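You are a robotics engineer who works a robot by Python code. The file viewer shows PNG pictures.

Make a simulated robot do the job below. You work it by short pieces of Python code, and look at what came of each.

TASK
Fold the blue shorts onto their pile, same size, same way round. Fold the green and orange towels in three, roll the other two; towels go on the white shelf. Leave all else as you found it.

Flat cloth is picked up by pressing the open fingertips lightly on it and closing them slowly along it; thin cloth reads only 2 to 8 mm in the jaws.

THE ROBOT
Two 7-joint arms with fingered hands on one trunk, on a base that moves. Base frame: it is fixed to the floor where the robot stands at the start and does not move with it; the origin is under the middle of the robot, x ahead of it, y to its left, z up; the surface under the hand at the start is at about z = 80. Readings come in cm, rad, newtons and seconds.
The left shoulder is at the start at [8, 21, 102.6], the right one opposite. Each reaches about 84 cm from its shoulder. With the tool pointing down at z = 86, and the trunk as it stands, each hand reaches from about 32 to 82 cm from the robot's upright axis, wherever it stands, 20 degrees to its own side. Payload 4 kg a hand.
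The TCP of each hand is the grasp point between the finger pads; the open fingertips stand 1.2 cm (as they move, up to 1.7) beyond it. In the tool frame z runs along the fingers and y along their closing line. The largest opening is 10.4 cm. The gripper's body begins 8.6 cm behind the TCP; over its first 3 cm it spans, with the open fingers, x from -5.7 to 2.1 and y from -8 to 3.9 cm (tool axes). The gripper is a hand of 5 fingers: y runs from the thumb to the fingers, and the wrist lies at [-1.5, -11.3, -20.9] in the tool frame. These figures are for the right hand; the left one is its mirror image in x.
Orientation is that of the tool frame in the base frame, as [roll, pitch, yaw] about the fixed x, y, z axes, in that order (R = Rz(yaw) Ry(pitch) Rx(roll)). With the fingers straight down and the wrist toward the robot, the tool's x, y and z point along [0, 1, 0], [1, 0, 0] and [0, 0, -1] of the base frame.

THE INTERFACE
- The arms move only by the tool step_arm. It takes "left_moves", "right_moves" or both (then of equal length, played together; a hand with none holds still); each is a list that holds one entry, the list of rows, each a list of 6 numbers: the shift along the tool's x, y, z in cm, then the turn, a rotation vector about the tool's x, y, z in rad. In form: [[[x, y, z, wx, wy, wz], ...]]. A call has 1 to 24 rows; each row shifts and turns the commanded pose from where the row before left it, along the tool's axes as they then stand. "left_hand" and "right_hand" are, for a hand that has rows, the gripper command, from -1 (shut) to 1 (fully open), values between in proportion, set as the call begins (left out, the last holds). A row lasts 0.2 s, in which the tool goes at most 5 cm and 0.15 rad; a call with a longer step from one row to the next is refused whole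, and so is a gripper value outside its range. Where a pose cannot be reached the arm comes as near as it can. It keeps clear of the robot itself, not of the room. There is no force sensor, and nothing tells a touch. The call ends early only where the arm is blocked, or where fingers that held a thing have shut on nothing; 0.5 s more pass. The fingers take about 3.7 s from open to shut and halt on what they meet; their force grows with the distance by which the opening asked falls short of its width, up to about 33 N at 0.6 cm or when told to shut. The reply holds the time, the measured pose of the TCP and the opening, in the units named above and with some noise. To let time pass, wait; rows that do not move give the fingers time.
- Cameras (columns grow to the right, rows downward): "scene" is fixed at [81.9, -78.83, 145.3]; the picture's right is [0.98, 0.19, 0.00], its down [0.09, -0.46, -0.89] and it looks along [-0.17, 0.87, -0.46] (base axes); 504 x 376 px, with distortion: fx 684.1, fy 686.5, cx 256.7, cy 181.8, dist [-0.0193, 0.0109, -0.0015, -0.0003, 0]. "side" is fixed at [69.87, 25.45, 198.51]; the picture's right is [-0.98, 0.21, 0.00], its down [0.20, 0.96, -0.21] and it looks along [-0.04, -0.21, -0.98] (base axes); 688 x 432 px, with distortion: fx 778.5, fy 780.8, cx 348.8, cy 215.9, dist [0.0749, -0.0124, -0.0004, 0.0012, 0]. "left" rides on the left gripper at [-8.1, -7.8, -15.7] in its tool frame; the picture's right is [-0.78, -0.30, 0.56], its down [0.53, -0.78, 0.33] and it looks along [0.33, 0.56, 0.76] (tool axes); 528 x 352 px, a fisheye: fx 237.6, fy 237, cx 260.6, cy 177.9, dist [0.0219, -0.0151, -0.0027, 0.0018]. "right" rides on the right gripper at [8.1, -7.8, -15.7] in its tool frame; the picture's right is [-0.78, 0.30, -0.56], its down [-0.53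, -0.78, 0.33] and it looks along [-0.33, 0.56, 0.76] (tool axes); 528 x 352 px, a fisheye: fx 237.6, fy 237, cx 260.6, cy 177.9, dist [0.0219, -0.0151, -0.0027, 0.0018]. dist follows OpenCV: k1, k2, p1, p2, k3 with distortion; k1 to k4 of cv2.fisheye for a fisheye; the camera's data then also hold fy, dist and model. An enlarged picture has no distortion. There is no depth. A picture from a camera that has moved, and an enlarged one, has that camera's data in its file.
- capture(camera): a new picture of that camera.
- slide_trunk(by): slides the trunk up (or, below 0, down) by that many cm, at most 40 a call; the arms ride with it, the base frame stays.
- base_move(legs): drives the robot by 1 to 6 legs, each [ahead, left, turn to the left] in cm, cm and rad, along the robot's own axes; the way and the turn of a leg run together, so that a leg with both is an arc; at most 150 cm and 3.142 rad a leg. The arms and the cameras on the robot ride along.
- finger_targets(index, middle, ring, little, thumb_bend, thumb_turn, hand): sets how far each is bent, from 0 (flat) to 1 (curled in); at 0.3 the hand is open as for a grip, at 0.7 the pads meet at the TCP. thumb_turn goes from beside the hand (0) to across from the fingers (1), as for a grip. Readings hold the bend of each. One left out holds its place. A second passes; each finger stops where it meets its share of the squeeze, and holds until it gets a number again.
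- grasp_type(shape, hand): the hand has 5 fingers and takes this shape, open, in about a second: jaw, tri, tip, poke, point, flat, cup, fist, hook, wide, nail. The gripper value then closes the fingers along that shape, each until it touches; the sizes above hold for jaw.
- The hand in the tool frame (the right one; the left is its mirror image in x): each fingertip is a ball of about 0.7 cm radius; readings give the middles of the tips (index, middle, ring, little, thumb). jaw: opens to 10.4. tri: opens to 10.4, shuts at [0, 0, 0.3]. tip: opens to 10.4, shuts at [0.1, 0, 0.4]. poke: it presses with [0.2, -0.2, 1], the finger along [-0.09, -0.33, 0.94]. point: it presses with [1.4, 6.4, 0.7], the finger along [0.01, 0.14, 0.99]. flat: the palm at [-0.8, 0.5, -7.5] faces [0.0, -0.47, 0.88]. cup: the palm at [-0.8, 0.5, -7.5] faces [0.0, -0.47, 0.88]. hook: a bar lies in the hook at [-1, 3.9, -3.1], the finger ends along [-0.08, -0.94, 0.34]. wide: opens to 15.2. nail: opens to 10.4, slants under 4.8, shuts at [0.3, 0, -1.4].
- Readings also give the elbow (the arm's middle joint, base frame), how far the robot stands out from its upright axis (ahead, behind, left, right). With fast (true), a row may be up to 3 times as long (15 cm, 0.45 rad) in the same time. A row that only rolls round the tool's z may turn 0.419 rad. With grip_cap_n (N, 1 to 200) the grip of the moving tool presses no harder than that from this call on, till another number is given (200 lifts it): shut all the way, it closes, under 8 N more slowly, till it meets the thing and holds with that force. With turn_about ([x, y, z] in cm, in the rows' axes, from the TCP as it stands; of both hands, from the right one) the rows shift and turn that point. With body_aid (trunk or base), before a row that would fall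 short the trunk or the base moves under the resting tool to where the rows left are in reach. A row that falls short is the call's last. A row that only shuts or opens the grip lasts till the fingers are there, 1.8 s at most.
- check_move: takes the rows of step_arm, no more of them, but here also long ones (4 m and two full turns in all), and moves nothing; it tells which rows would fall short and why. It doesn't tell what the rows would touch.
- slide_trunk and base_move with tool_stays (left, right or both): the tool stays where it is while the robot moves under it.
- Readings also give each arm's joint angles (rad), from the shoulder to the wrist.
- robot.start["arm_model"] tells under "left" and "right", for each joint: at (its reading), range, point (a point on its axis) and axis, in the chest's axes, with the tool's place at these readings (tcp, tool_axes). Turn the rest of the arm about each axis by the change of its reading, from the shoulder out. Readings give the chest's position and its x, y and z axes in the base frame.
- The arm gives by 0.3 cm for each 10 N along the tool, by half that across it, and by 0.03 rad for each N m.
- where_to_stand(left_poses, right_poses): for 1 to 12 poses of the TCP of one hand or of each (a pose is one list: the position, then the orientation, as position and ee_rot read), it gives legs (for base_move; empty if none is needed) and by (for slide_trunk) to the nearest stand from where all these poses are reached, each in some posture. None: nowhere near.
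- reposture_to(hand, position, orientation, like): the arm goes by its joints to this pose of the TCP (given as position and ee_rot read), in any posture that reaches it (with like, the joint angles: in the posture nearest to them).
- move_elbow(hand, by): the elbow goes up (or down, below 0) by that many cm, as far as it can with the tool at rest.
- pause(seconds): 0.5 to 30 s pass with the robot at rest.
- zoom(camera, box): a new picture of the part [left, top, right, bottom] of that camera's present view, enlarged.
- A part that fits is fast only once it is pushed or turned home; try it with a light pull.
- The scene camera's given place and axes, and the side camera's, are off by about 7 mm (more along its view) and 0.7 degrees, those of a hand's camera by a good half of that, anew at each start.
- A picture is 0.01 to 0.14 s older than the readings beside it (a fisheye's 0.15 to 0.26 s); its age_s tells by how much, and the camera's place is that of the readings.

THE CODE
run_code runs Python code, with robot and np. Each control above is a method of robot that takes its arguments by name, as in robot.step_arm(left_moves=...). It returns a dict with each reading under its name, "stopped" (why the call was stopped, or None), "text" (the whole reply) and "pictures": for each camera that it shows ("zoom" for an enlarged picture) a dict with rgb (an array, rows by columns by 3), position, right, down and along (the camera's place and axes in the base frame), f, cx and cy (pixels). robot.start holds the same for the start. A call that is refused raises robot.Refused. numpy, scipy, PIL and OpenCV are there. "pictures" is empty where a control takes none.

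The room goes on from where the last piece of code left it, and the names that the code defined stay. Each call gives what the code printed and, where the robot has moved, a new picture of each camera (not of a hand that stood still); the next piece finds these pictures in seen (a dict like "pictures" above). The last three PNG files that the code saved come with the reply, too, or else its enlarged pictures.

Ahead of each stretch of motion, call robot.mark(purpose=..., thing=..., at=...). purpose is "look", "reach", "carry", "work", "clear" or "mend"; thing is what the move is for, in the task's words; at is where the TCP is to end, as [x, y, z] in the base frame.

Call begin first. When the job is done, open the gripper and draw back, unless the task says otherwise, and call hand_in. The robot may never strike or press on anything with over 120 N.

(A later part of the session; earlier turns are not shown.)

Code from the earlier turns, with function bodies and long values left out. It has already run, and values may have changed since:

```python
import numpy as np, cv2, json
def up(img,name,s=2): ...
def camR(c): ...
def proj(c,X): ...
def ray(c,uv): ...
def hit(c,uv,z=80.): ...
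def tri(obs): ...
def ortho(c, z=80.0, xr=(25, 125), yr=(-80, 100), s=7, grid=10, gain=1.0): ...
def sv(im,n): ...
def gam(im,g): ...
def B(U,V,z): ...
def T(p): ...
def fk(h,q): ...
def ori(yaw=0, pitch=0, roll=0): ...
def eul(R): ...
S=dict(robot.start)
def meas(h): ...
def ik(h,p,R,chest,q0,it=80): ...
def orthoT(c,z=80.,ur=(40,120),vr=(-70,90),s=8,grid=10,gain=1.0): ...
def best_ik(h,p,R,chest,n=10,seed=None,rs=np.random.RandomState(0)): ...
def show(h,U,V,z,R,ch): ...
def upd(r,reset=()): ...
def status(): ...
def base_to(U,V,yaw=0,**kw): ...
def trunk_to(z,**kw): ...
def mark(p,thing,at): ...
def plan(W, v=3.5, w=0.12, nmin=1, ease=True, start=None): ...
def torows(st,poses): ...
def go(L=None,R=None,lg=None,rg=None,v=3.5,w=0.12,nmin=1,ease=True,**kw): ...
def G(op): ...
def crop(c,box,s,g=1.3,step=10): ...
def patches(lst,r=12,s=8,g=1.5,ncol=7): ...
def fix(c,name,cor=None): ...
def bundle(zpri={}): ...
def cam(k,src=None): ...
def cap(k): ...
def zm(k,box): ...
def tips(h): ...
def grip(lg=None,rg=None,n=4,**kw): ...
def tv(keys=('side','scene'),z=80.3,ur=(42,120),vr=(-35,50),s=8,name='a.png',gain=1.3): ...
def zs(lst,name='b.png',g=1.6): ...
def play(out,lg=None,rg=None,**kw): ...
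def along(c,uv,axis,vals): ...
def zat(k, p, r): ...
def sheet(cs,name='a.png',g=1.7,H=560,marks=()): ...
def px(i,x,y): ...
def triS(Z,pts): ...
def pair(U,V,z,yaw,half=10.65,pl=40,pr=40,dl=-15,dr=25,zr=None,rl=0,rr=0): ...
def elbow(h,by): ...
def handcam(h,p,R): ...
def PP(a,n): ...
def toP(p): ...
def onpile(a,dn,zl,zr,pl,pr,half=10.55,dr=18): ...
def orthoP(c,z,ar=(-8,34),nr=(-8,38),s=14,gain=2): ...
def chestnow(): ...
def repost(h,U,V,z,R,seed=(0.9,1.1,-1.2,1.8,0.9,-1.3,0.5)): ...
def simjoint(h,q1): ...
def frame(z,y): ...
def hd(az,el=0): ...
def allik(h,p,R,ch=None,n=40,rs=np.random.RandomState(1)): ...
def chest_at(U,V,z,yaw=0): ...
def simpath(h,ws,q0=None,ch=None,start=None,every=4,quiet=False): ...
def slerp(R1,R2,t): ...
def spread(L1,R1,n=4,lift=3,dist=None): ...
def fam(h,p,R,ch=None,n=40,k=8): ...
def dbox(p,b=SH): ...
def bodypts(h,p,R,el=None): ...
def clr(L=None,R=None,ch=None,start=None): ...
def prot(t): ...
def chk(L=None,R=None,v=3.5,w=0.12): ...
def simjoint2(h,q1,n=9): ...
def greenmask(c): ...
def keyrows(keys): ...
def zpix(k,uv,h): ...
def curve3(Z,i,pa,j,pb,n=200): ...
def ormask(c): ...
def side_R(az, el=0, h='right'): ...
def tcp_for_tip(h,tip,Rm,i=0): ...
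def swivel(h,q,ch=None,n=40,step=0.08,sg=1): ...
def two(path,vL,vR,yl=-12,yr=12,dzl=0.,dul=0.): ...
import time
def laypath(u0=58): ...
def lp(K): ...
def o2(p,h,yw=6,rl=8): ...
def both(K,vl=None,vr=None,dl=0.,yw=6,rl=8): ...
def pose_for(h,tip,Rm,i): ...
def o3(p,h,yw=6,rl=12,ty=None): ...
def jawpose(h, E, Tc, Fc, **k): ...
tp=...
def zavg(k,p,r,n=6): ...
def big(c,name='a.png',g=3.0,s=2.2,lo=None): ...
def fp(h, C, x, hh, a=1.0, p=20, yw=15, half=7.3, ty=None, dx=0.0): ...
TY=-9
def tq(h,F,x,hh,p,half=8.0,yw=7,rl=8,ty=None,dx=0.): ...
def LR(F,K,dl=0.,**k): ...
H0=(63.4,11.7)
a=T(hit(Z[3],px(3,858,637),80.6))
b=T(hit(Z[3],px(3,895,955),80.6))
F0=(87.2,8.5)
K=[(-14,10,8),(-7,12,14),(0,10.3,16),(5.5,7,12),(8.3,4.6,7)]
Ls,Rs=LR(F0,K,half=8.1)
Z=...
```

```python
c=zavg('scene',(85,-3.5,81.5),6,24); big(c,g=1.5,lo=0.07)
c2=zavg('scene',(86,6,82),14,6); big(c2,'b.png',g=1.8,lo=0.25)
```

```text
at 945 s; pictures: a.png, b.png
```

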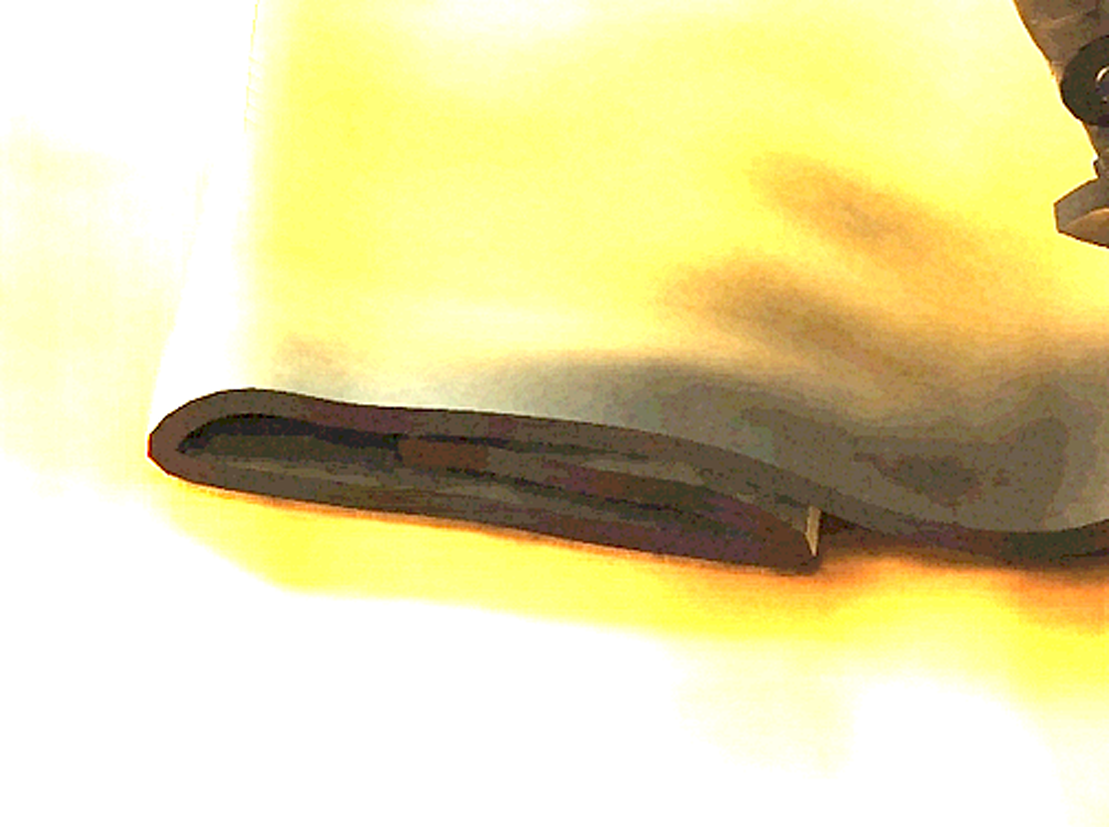

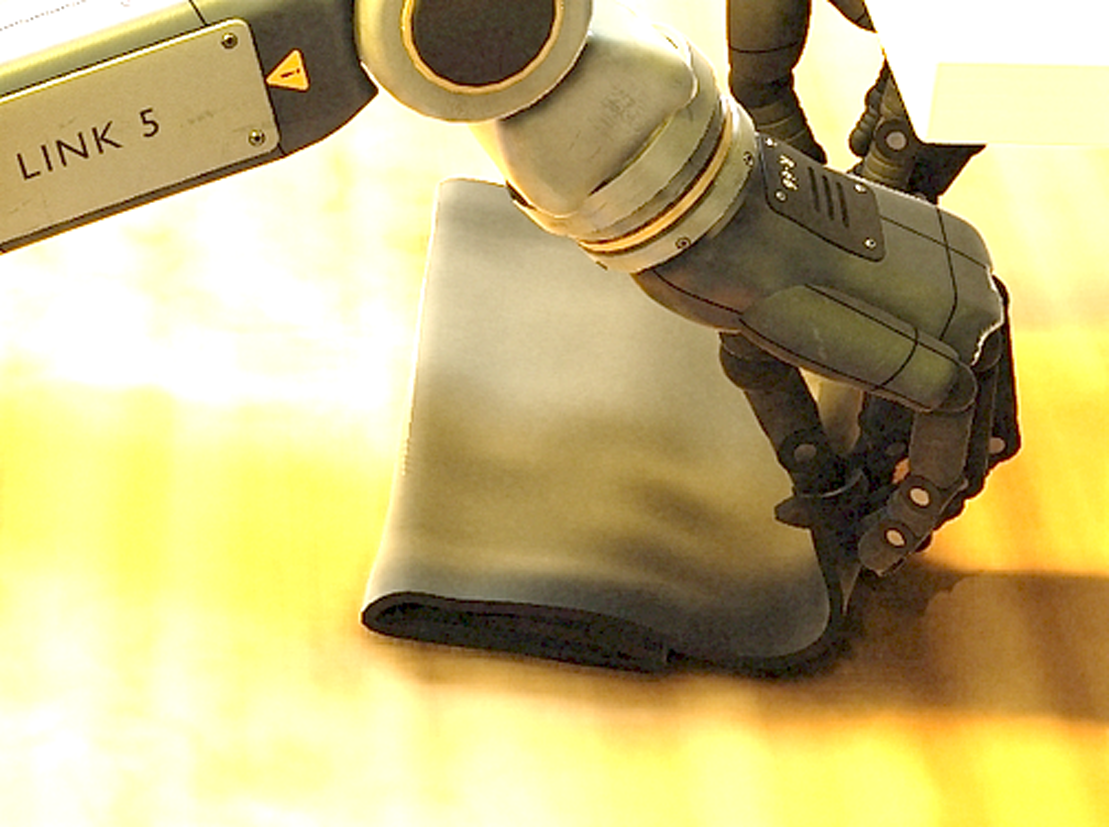

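```python
def sq(u,hh,p,ty,vc,half=8.1): return tq('left',(u,vc),0,hh,p,half=half,ty=ty),tq('right',(u,vc),0,hh,p,half=half,ty=ty)
W=[sq(91,9,14,-9,7.8),sq(83,12.3,14,-8,9),sq(74,10.5,10,-6,10),sq(66,6,6,-3,10),sq(60.5,3.5,3,1,9.2),sq(60.8,1.5,-2,1,9.2)]
Ls=[w[0] for w in W]; Rs=[w[1] for w in W]
simpath('left',Ls,every=6); simpath('right',Rs,every=6)
if chk(L=Ls,R=Rs) and clr(L=Ls,R=Rs)>2:
    mark('mend','dark grey towel',Rs[-1][:3])
    go(L=Ls,R=Rs,v=2.2)
    status()
    Z=[zavg('scene',(74,3,82),17,3),cap('left'),cap('right'),zat('side',(74,8,82),20)]
    sheet(Z,g=2.6)
```

```text
[96. 15. 86.] [-0.46  0.72  0.41  1.12  0.01 -1.03 -0.19] e0.0 elbow [54. 25. 96.]
  [78. 18. 91.] [-0.7   0.21  0.42  1.99  0.   -1.34  0.07] e0.0 elbow [41. 30. 90.]
  [60. 17. 83.] [-0.92 -0.37  0.11  2.23 -0.31 -1.27  0.77] e0.0 elbow [30. 44. 93.]
  [61. 17. 82.] [-0.91 -0.34  0.14  2.18 -0.24 -1.29  0.72] e0.0 elbow [30. 43. 92.]
  [93. -1. 86.] [ 0.27  0.56 -0.54  1.39  0.13 -1.08  0.4 ] e0.0 elbow [ 52. -13.  94.]
  [76.  2. 91.] [ 0.34  0.11 -0.62  2.12 -0.07 -1.36  0.34] e0.0 elbow [ 39. -10.  90.]
  [61.  1. 83.] [ 0.29 -0.59 -0.35  2.31  0.04 -1.11 -0.15] e0.0 elbow [21. -4. 96.]
  [61.  1. 82.] [ 0.31 -0.53 -0.37  2.26  0.03 -1.17 -0.14] e0.0 elbow [22. -4. 95.]
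14 rows; every row is in reach
left shelf clr [ 4.1  4.9  6.8  8.5  9.6 11.6 14.2 17.1 20.2 23.5 26.8 30.4 31.7 31.7] min 4.1 | table clr min 3.3
right shelf clr [ 6.7  8.3 10.1 10.3 11.5 13.6 15.9 18.5 21.3 24.4 27.3 30.3 31.3 31.4] min 6.7 | table clr min 3.3
t=949.8 base U,V=30.2,12.6 yaw 0.6 chest z 120.0
left T [60.59 17.21 81.64] cmd-err [-0.07 -0.09  0.14] rot err 0.008 open 0.0 q [-0.88 -0.33  0.12  2.18 -0.23 -1.29  0.71] elbow [30. 43. 92.]
right T [60.96  1.02 81.64] cmd-err [ 0.02 -0.08  0.14] rot err 0.005 open 0.0 q [ 0.29 -0.52 -0.34  2.26  0.05 -1.18 -0.14] elbow [22. -4. 95.]
at 950 s; pictures: scene, right, left, side, a.png
```

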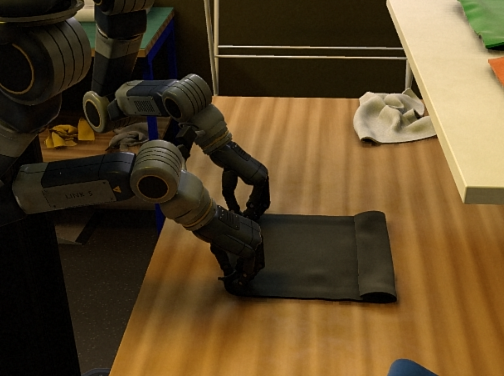

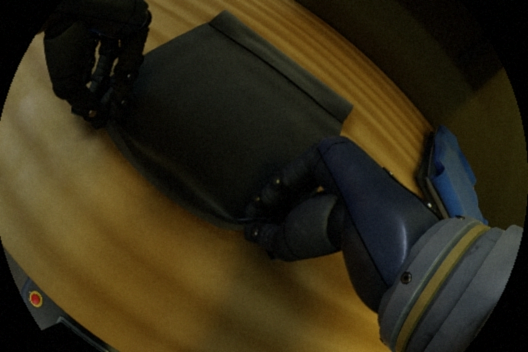

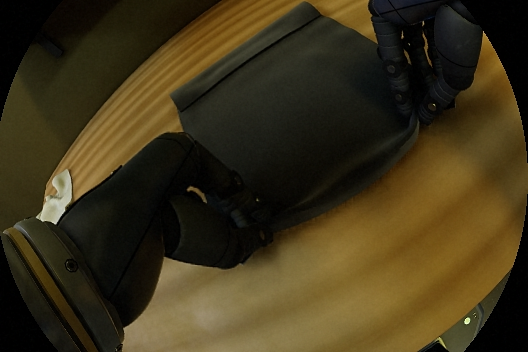

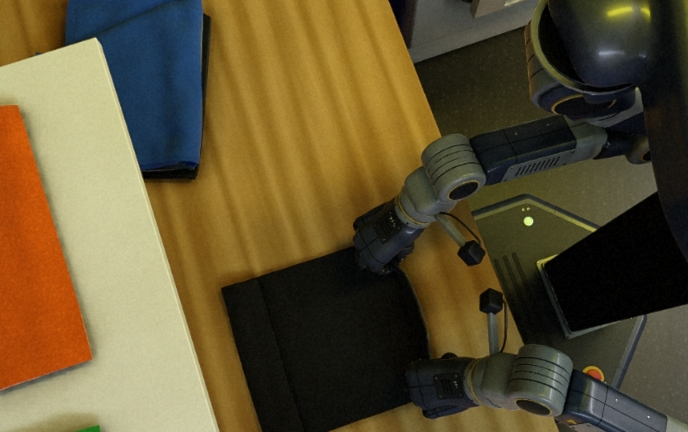

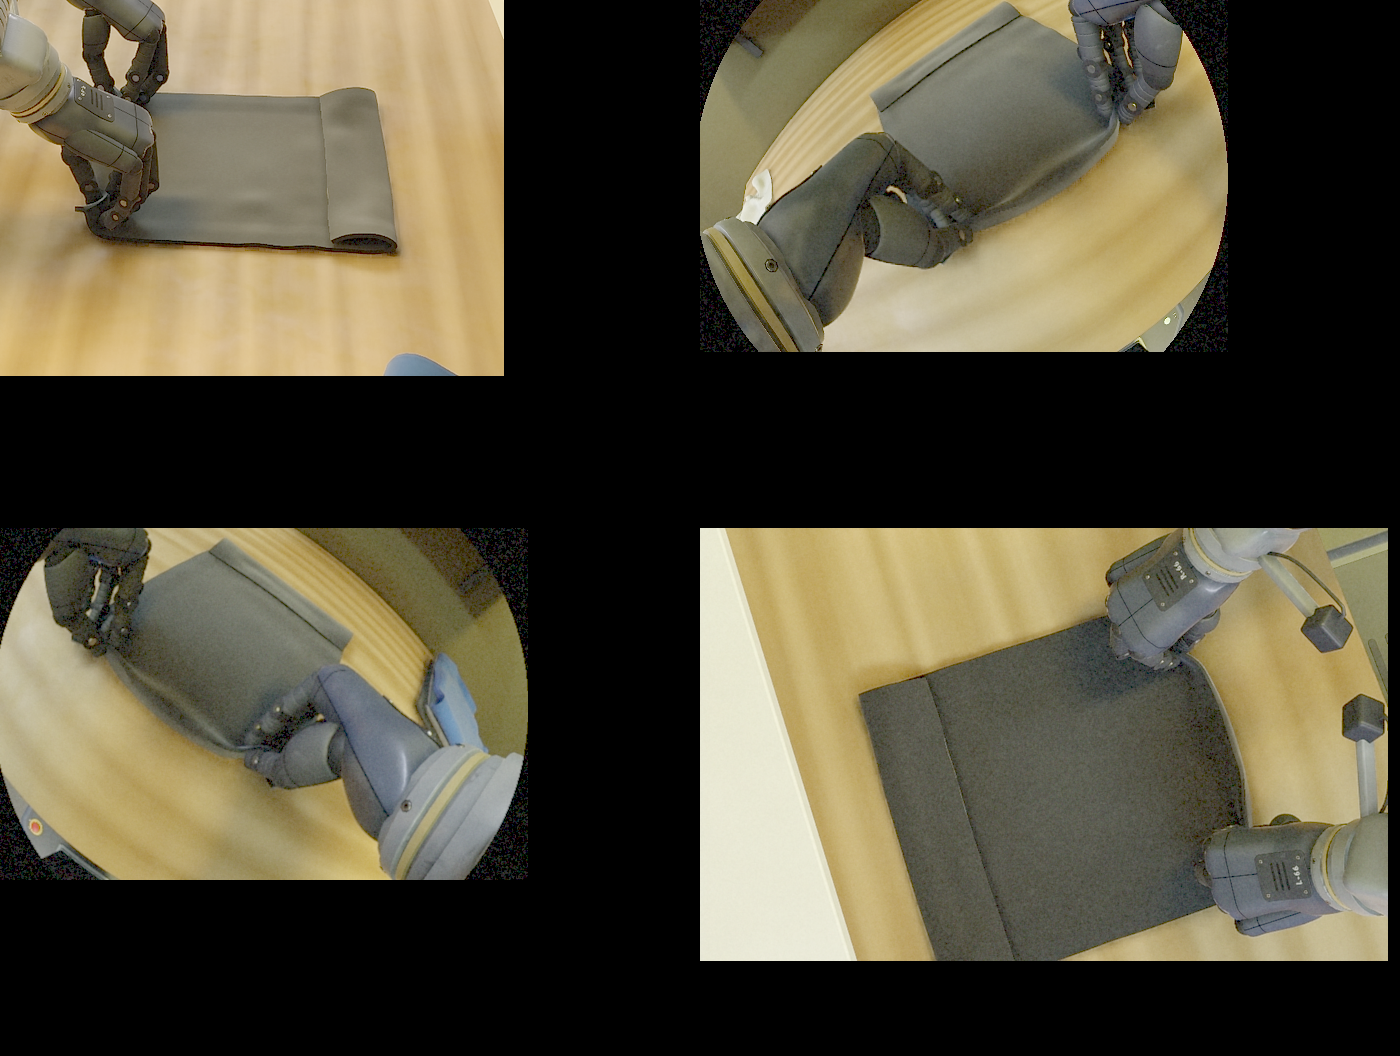

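```python
print(T(hit(Z[3],px(3,860,694),80.7)),T(hit(Z[3],px(3,935,958),80.7)),T(hit(Z[3],px(3,930,677),81.1)),T(hit(Z[3],px(3,1017,958),81.1)))
TY=0
W=[sq(60.8,2.2,0,1,9.2),sq(62,6,4,0,9.2),sq(73,8,4,0,8.8,7.5),sq(83.5,5.2,2,0,8.6,7.0)]
Ls=[(*w[0][:3],o3(p,'left')) for w,p in zip(W,(0,4,4,2))]; Rs=[(*w[1][:3],o3(p,'right')) for w,p in zip(W,(0,4,4,2))]
if chk(L=Ls,R=Rs) and clr(L=Ls,R=Rs)>2:
    mark('reach','dark grey towel',Rs[-1][:3])
    grip(lg=G(4),rg=G(4),n=4)
    go(L=Ls,R=Rs,v=2.6)
    status()
    Z=[zavg('scene',(74,3,82),17,3),zavg('scene',(84,-2,81),6,6),zat('left',(84,8,81),11),zat('side',(74,8,82),20)]
    sheet(Z,g=2.8)
    tv(('left','right'),z=81.0,ur=(70,94),vr=(-10,26),s=18,name='b.png',gain=3.0)
```

```text
[86.16 -3.23 80.7 ] [86.59 18.47 80.7 ] [80.34 -2.66 81.1 ] [80.49 20.51 81.1 ]
10 rows; every row is in reach
left shelf clr [31.8 30.8 28.1 25.3 22.2 19.2 17.  15.2 12.8 11.7] min 11.7 | table clr min 3.5
right shelf clr [31.5 30.6 28.1 25.4 22.2 19.2 17.  15.2 12.8 11.7] min 11.7 | table clr min 3.5
t=955.0 base U,V=30.2,12.6 yaw 0.6 chest z 120.0
left T [83.52 15.57 85.13] cmd-err [ 0.02 -0.03 -0.07] rot err 0.002 open 4.17 q [-0.64  0.39  0.4   1.61 -0.05 -1.26  0.17] elbow [45. 27. 92.]
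right T [83.58  1.47 85.17] cmd-err [ 0.08 -0.13 -0.03] rot err 0.005 open 4.06 q [ 0.26  0.34 -0.42  1.68  0.26 -1.28  0.17] elbow [ 46. -11.  91.]
at 955 s; pictures: scene, right, left, side, a.png, b.png
```

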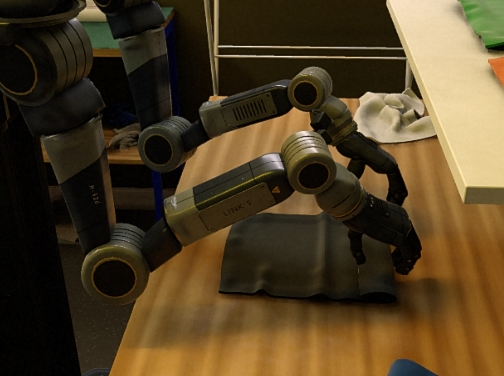

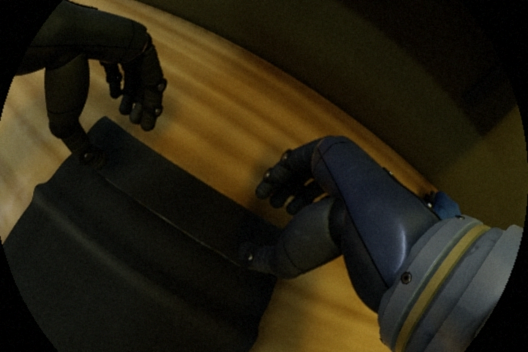

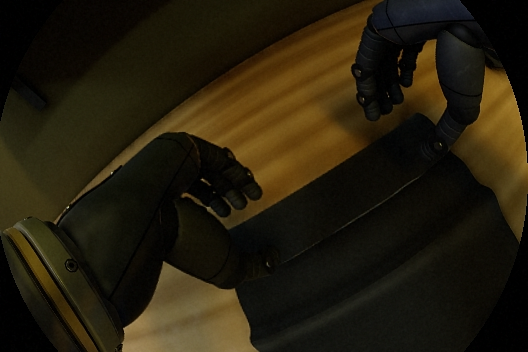

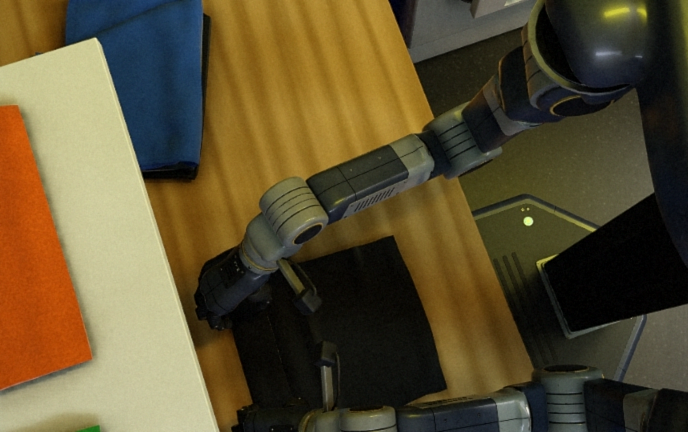

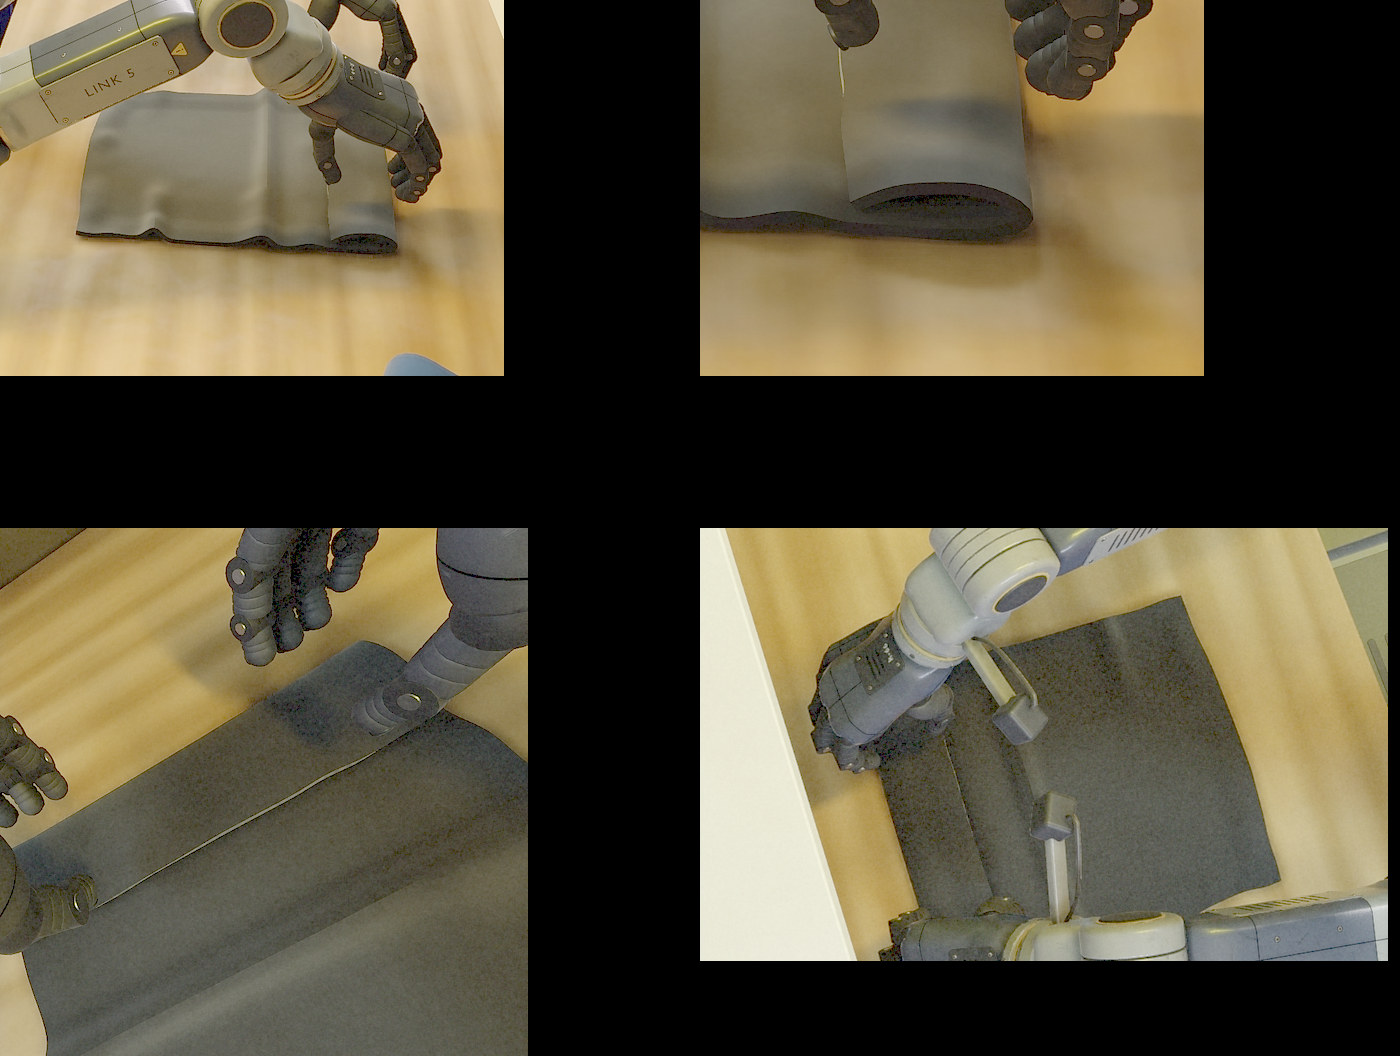

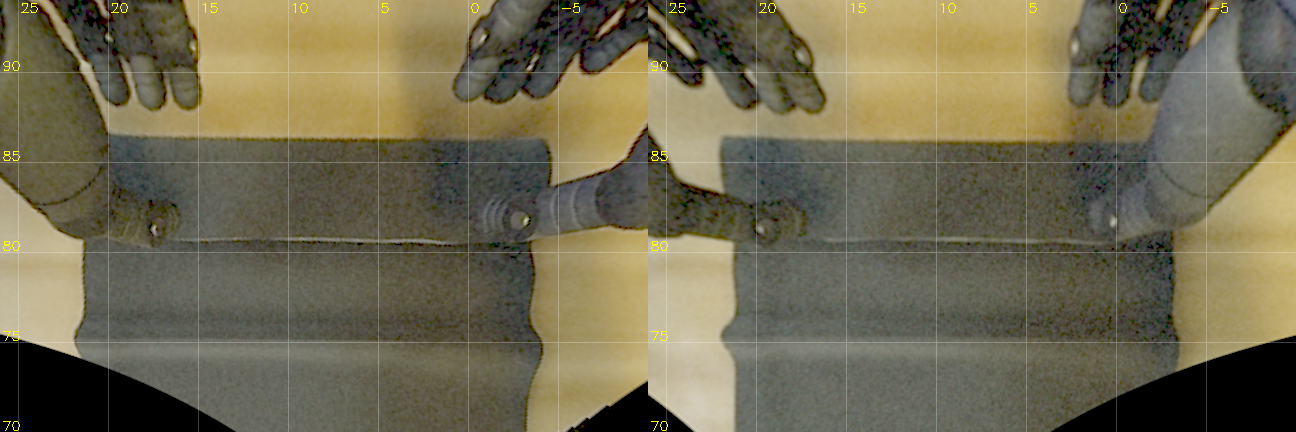

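```python
def pinchfold(FL,FR,ht,inside=4.6,out=1.0,hf=1.1,look=False):
    op=np.hypot(inside+out,ht-hf)-1.4
    Ls=[jawpose('left',FL,(-inside,ht+2.2),(out,hf+2.4))[0],jawpose('left',FL,(-inside,ht),(out,hf))[0]]
    Rs=[jawpose('right',FR,(-inside,ht+2.2),(out,hf+2.4))[0],jawpose('right',FR,(-inside,ht),(out,hf+0.05))[0]]
    if not(chk(L=Ls,R=Rs) and clr(L=Ls,R=Rs)>2): return False
    mark('work','dark grey towel' if TOWEL=='g' else 'white towel',Rs[-1][:3])
    go(L=Ls,R=Rs,v=1.0,lg=G(op+0.15),rg=G(op+0.15))
    print(tips('left')[[1,4]],tips('right')[[1,4]],S['left_opening'],S['right_opening'])
    grip(lg=-1,rg=-1,n=4,grip_cap_n=20); print('open',S['left_opening'],S['right_opening'])
    return True
def moveF(FL,FR,K,v=1.2,db=0.2,**kw):
    Ls=[tp('left',FL,*k,db=db) for k in K]; Rs=[tp('right',FR,*k,db=-db) for k in K]
    if chk(L=Ls,R=Rs) and clr(L=Ls,R=Rs)>2: return go(L=Ls,R=Rs,v=v,**kw)
    return False
def view(u,z=82,vr=-2,vc=9,n=6,r=6.5):
    global Z
    Z=[zavg('scene',(u,vr,z),r,n),zavg('left',(u,vc,z),11,2),zavg('right',(u,vc,z),11,2),zat('side',(u-4,vc,z),15)]; sheet(Z,g=3.0)
TOWEL='g'; FL,FR=(86.45,15.8),(86.25,2.2)
if pinchfold(FL,FR,1.35):
    moveF(FL,FR,[(-2.0,2.8,8),(-3.3,4.2,25)])
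    status(); view(83,83)
```

```text
3 rows; every row is in reach
left shelf clr [10.5 10.5 10.9] min 10.5 | table clr min 2.9
right shelf clr [10.6 10.7 11.3] min 10.6 | table clr min 3.0
[[87.7  16.49 81.06]
 [81.64 16.11 81.48]] [[87.4   1.4  80.98]
 [81.5   1.79 81.35]] 4.45 4.34
open 0.0 0.0
6 rows; every row is in reach
left shelf clr [11.8 13.6 15.9 18.4 19.1 19.5] min 11.8 | table clr min 3.5
right shelf clr [12.1 13.8 16.1 18.5 19.2 19.6] min 12.1 | table clr min 3.5
t=961.9 base U,V=30.2,12.6 yaw 0.6 chest z 120.0
left T [83.2  16.03 84.15] cmd-err [ 0.05  0.03 -0.05] rot err 0.008 open 0.0 q [-0.76  0.07  0.36  1.7  -0.26 -0.69  0.51] elbow [38. 33. 90.]
right T [83.01  1.91 84.19] cmd-err [ 0.06 -0.09 -0.01] rot err 0.002 open 0.0 q [ 0.32 -0.02 -0.44  1.78  0.12 -0.67  0.1 ] elbow [35. -8. 90.]
at 962 s; pictures: scene, right, left, side, a.png
```

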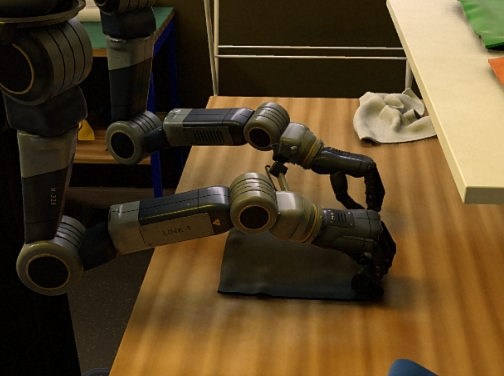

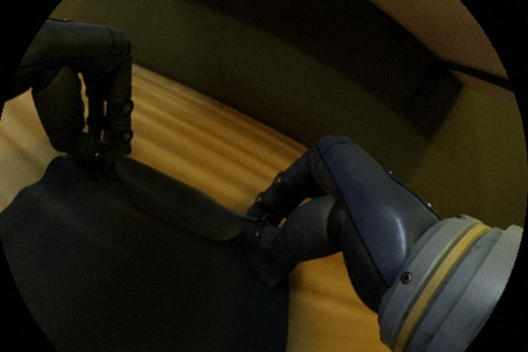

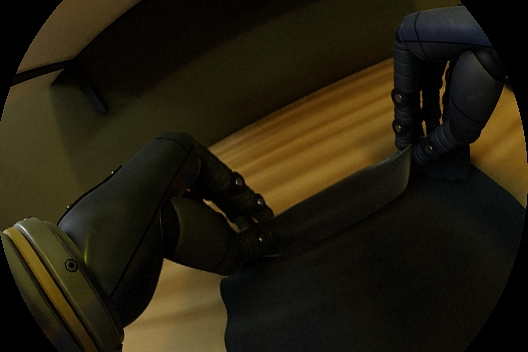

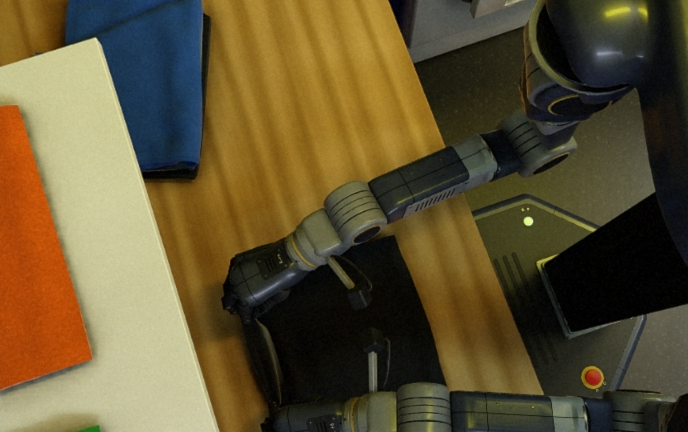

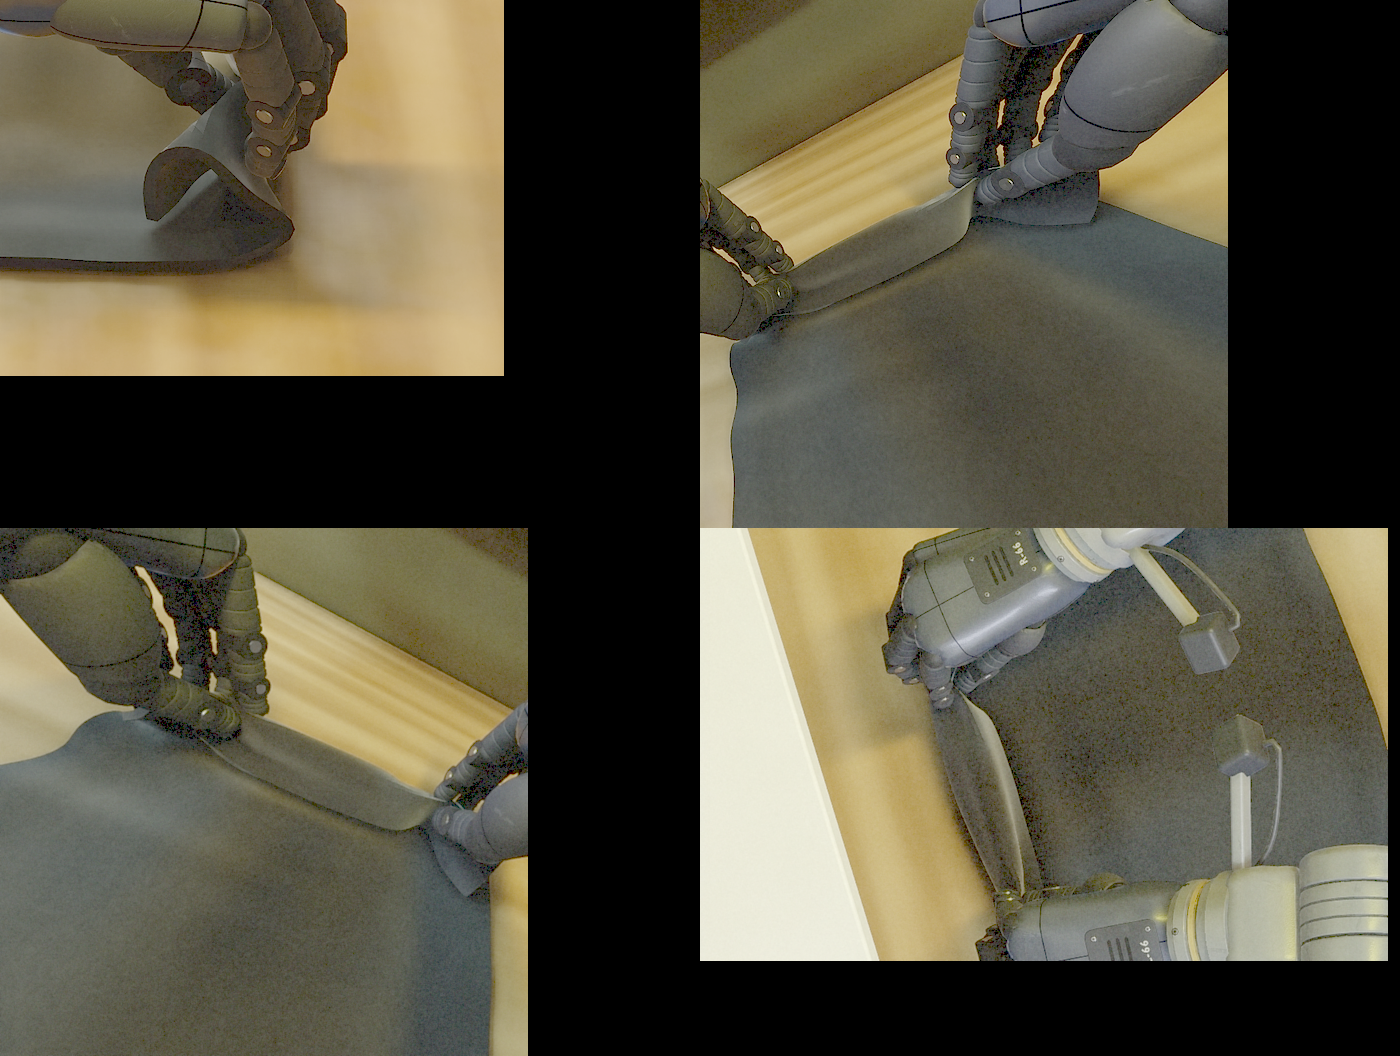

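```python
def release(FL,FR,x0,h0,xh,op=4.3,hh=5.0):
    # from the closed grip at (x0,h0): thumbs out backwards, then hover with the jaws centred on xh
    st=[((x0-1.8,h0-0.7),(x0+0.5,h0+0.9)),((x0-4.0,h0-0.1),(x0+0.3,h0+1.8)),((x0-3.8,hh),(x0+1.6,hh+0.8)),((xh-2.85,hh),(xh+2.85,hh+0.1))]
    Ls=[jawpose('left',FL,*s)[0] for s in st]; Rs=[jawpose('right',FR,*s)[0] for s in st]
    if chk(L=Ls,R=Rs) and clr(L=Ls,R=Rs)>2: return go(L=Ls,R=Rs,v=1.0,w=0.10,lg=G(op),rg=G(op))
    return False
K=[(-5.2,3.9,34),(-7.2,3.0,42)]
simpath('left',[tp('left',FL,*k) for k in K],every=9); simpath('right',[tp('right',FR,*k) for k in K],every=9)
if moveF(FL,FR,K,v=1.1,db=0.3):
    status(); Za=zavg('scene',(80,-2,82),6.5,6)
    release(FL,FR,-7.2,3.0,-5.9)
    status(); view(80); sheet([Za]+Z[:3],'b.png',g=3.0)
```

```text
[83. 16. 84.] [-0.78  0.02  0.35  1.71 -0.35 -0.62  0.61] e0.0 elbow [37. 34. 90.]
  [79. 16. 83.] [-0.8  -0.17  0.18  1.66 -1.28 -0.48  1.59] e0.0 elbow [33. 39. 91.]
  [82.  2. 84.] [ 0.32 -0.08 -0.44  1.79  0.09 -0.58  0.09] e0.0 elbow [34. -8. 90.]
  [79.  2. 83.] [ 0.19 -0.31 -0.32  1.75  0.18 -0.07 -0.07] e0.0 elbow [27. -7. 92.]
4 rows; every row is in reach
left shelf clr [20.4 21.4 22.8 23.8] min 20.4 | table clr min 2.5
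right shelf clr [20.4 21.5 22.9 23.9] min 20.4 | table clr min 2.5
t=963.5 base U,V=30.2,12.6 yaw 0.6 chest z 120.0
left T [79.27 16.07 82.94] cmd-err [ 0.02 -0.03 -0.06] rot err 0.003 open 0.0 q [-0.78 -0.18  0.17  1.66 -1.29 -0.47  1.59] elbow [33. 39. 91.]
right T [79.14  1.87 82.99] cmd-err [ 0.09 -0.03 -0.01] rot err 0.006 open 0.0 q [ 0.12 -0.3  -0.24  1.75  0.31 -0.07 -0.18] elbow [27. -7. 92.]
8 rows; every row is in reach
left shelf clr [23.6 23.1 22.6 21.7 20.  18.3 16.  13.9] min 13.9 | table clr min 2.9
right shelf clr [23.7 23.2 22.7 21.8 20.2 18.4 16.2 14. ] min 14.0 | table clr min 2.9
t=966.0 base U,V=30.2,12.6 yaw 0.6 chest z 120.0
left T [80.58 15.93 85.3 ] cmd-err [ 0.03  0.07 -0.04] rot err 0.007 open 4.26 q [-0.71  0.32  0.46  1.71 -0.04 -1.31  0.18] elbow [43. 28. 91.]
right T [80.4   2.   85.34] cmd-err [ 0.04 -0.14 -0.  ] rot err 0.003 open 4.42 q [ 0.35  0.27 -0.53  1.79  0.24 -1.33  0.21] elbow [ 44. -11.  91.]
at 966 s; pictures: scene, right, left, side, a.png, b.png
```

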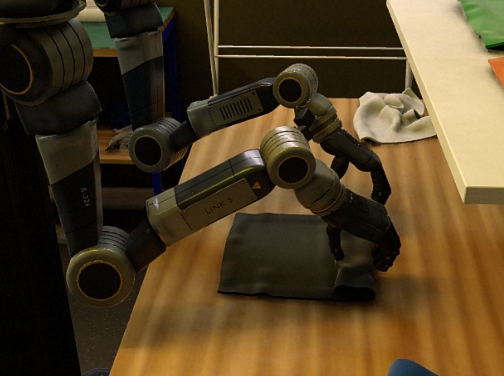

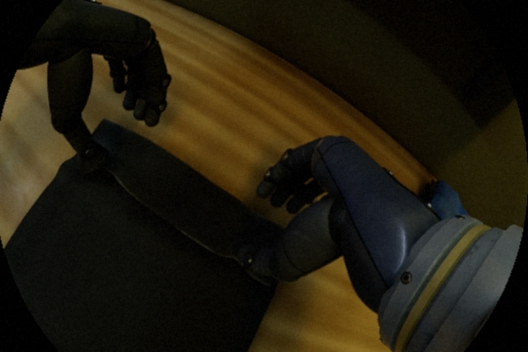

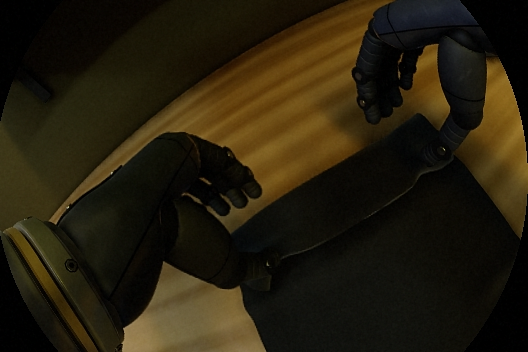

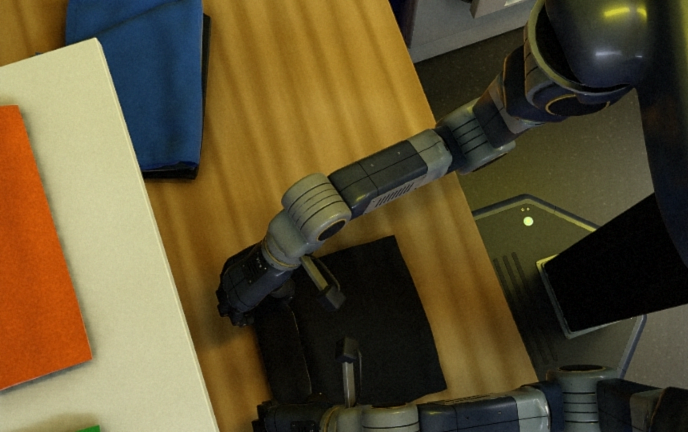

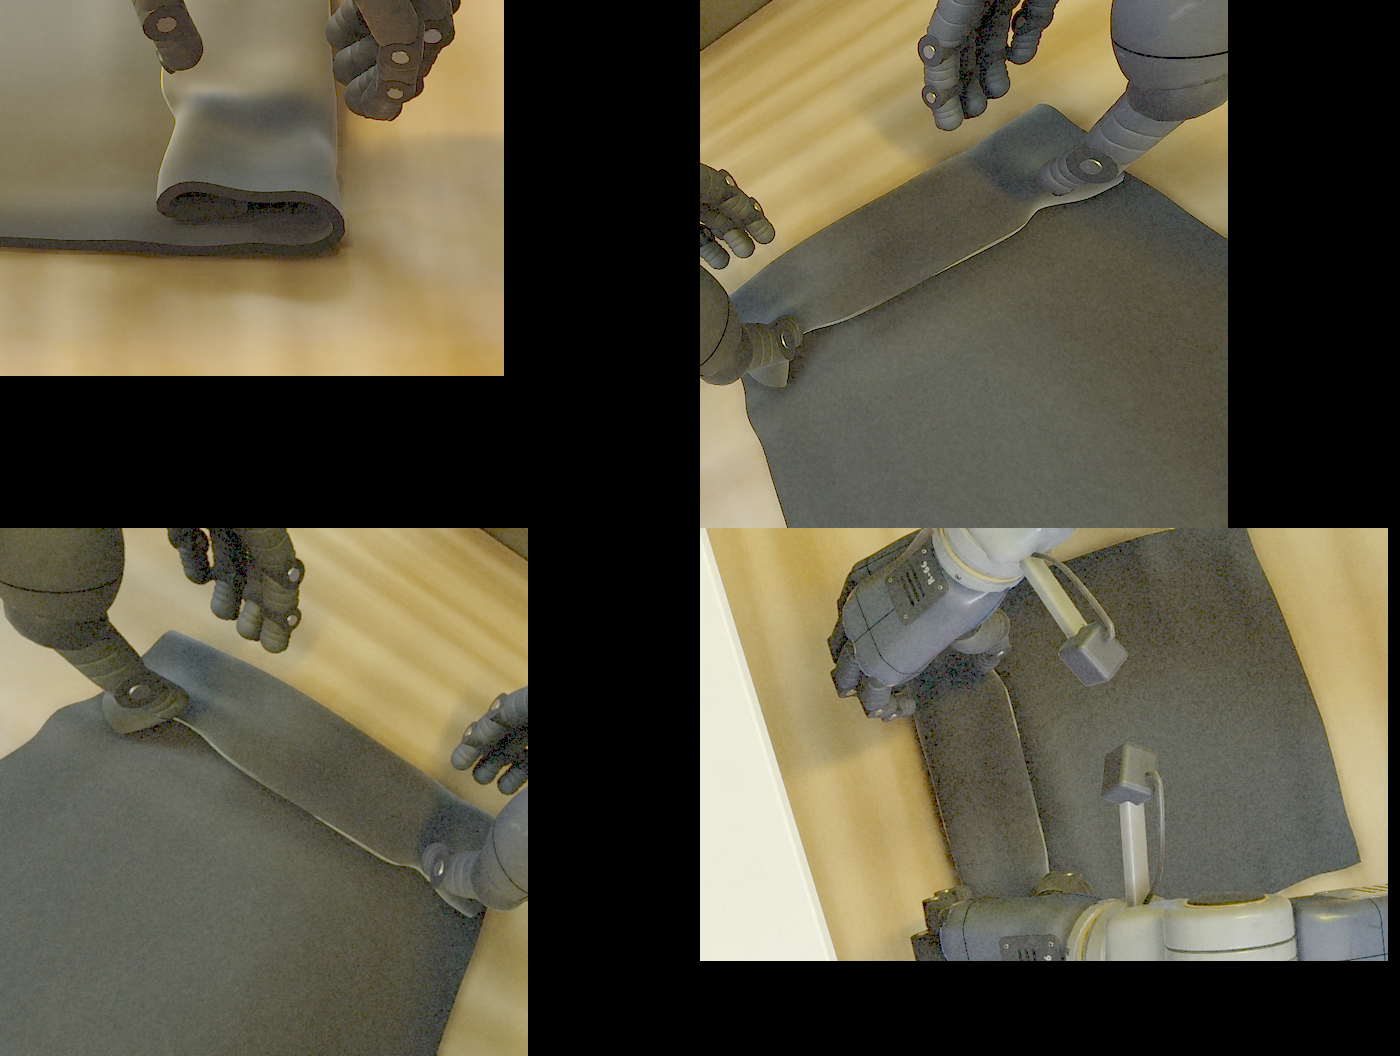

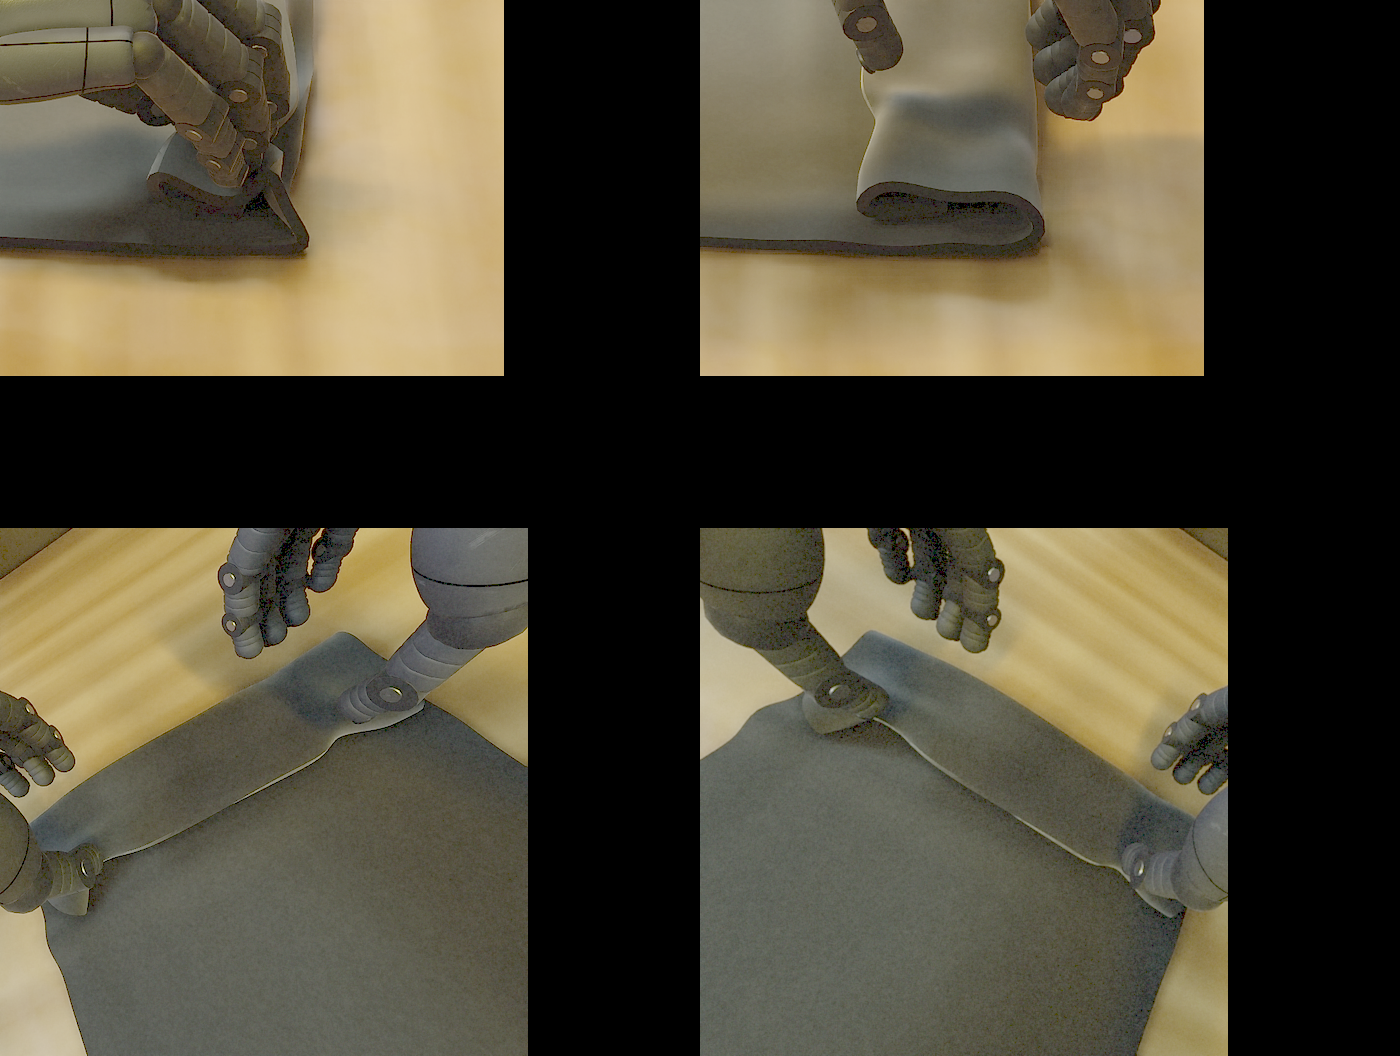

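```python
Z=[zavg('right',(77,19,82),5,6),zavg('left',(77,18,82),5,6),zavg('scene',(78,19,82),6,6),zavg('side',(77,17,82),7,4)]
sheet(Z,g=3.0)
tv((zavg('left',(79,9,81),16,4),zavg('right',(79,9,81),16,4)),z=81.6,ur=(66,90),vr=(-10,26),s=18,name='b.png',gain=3.0)
```

```text
at 966 s; pictures: a.png, b.png
```

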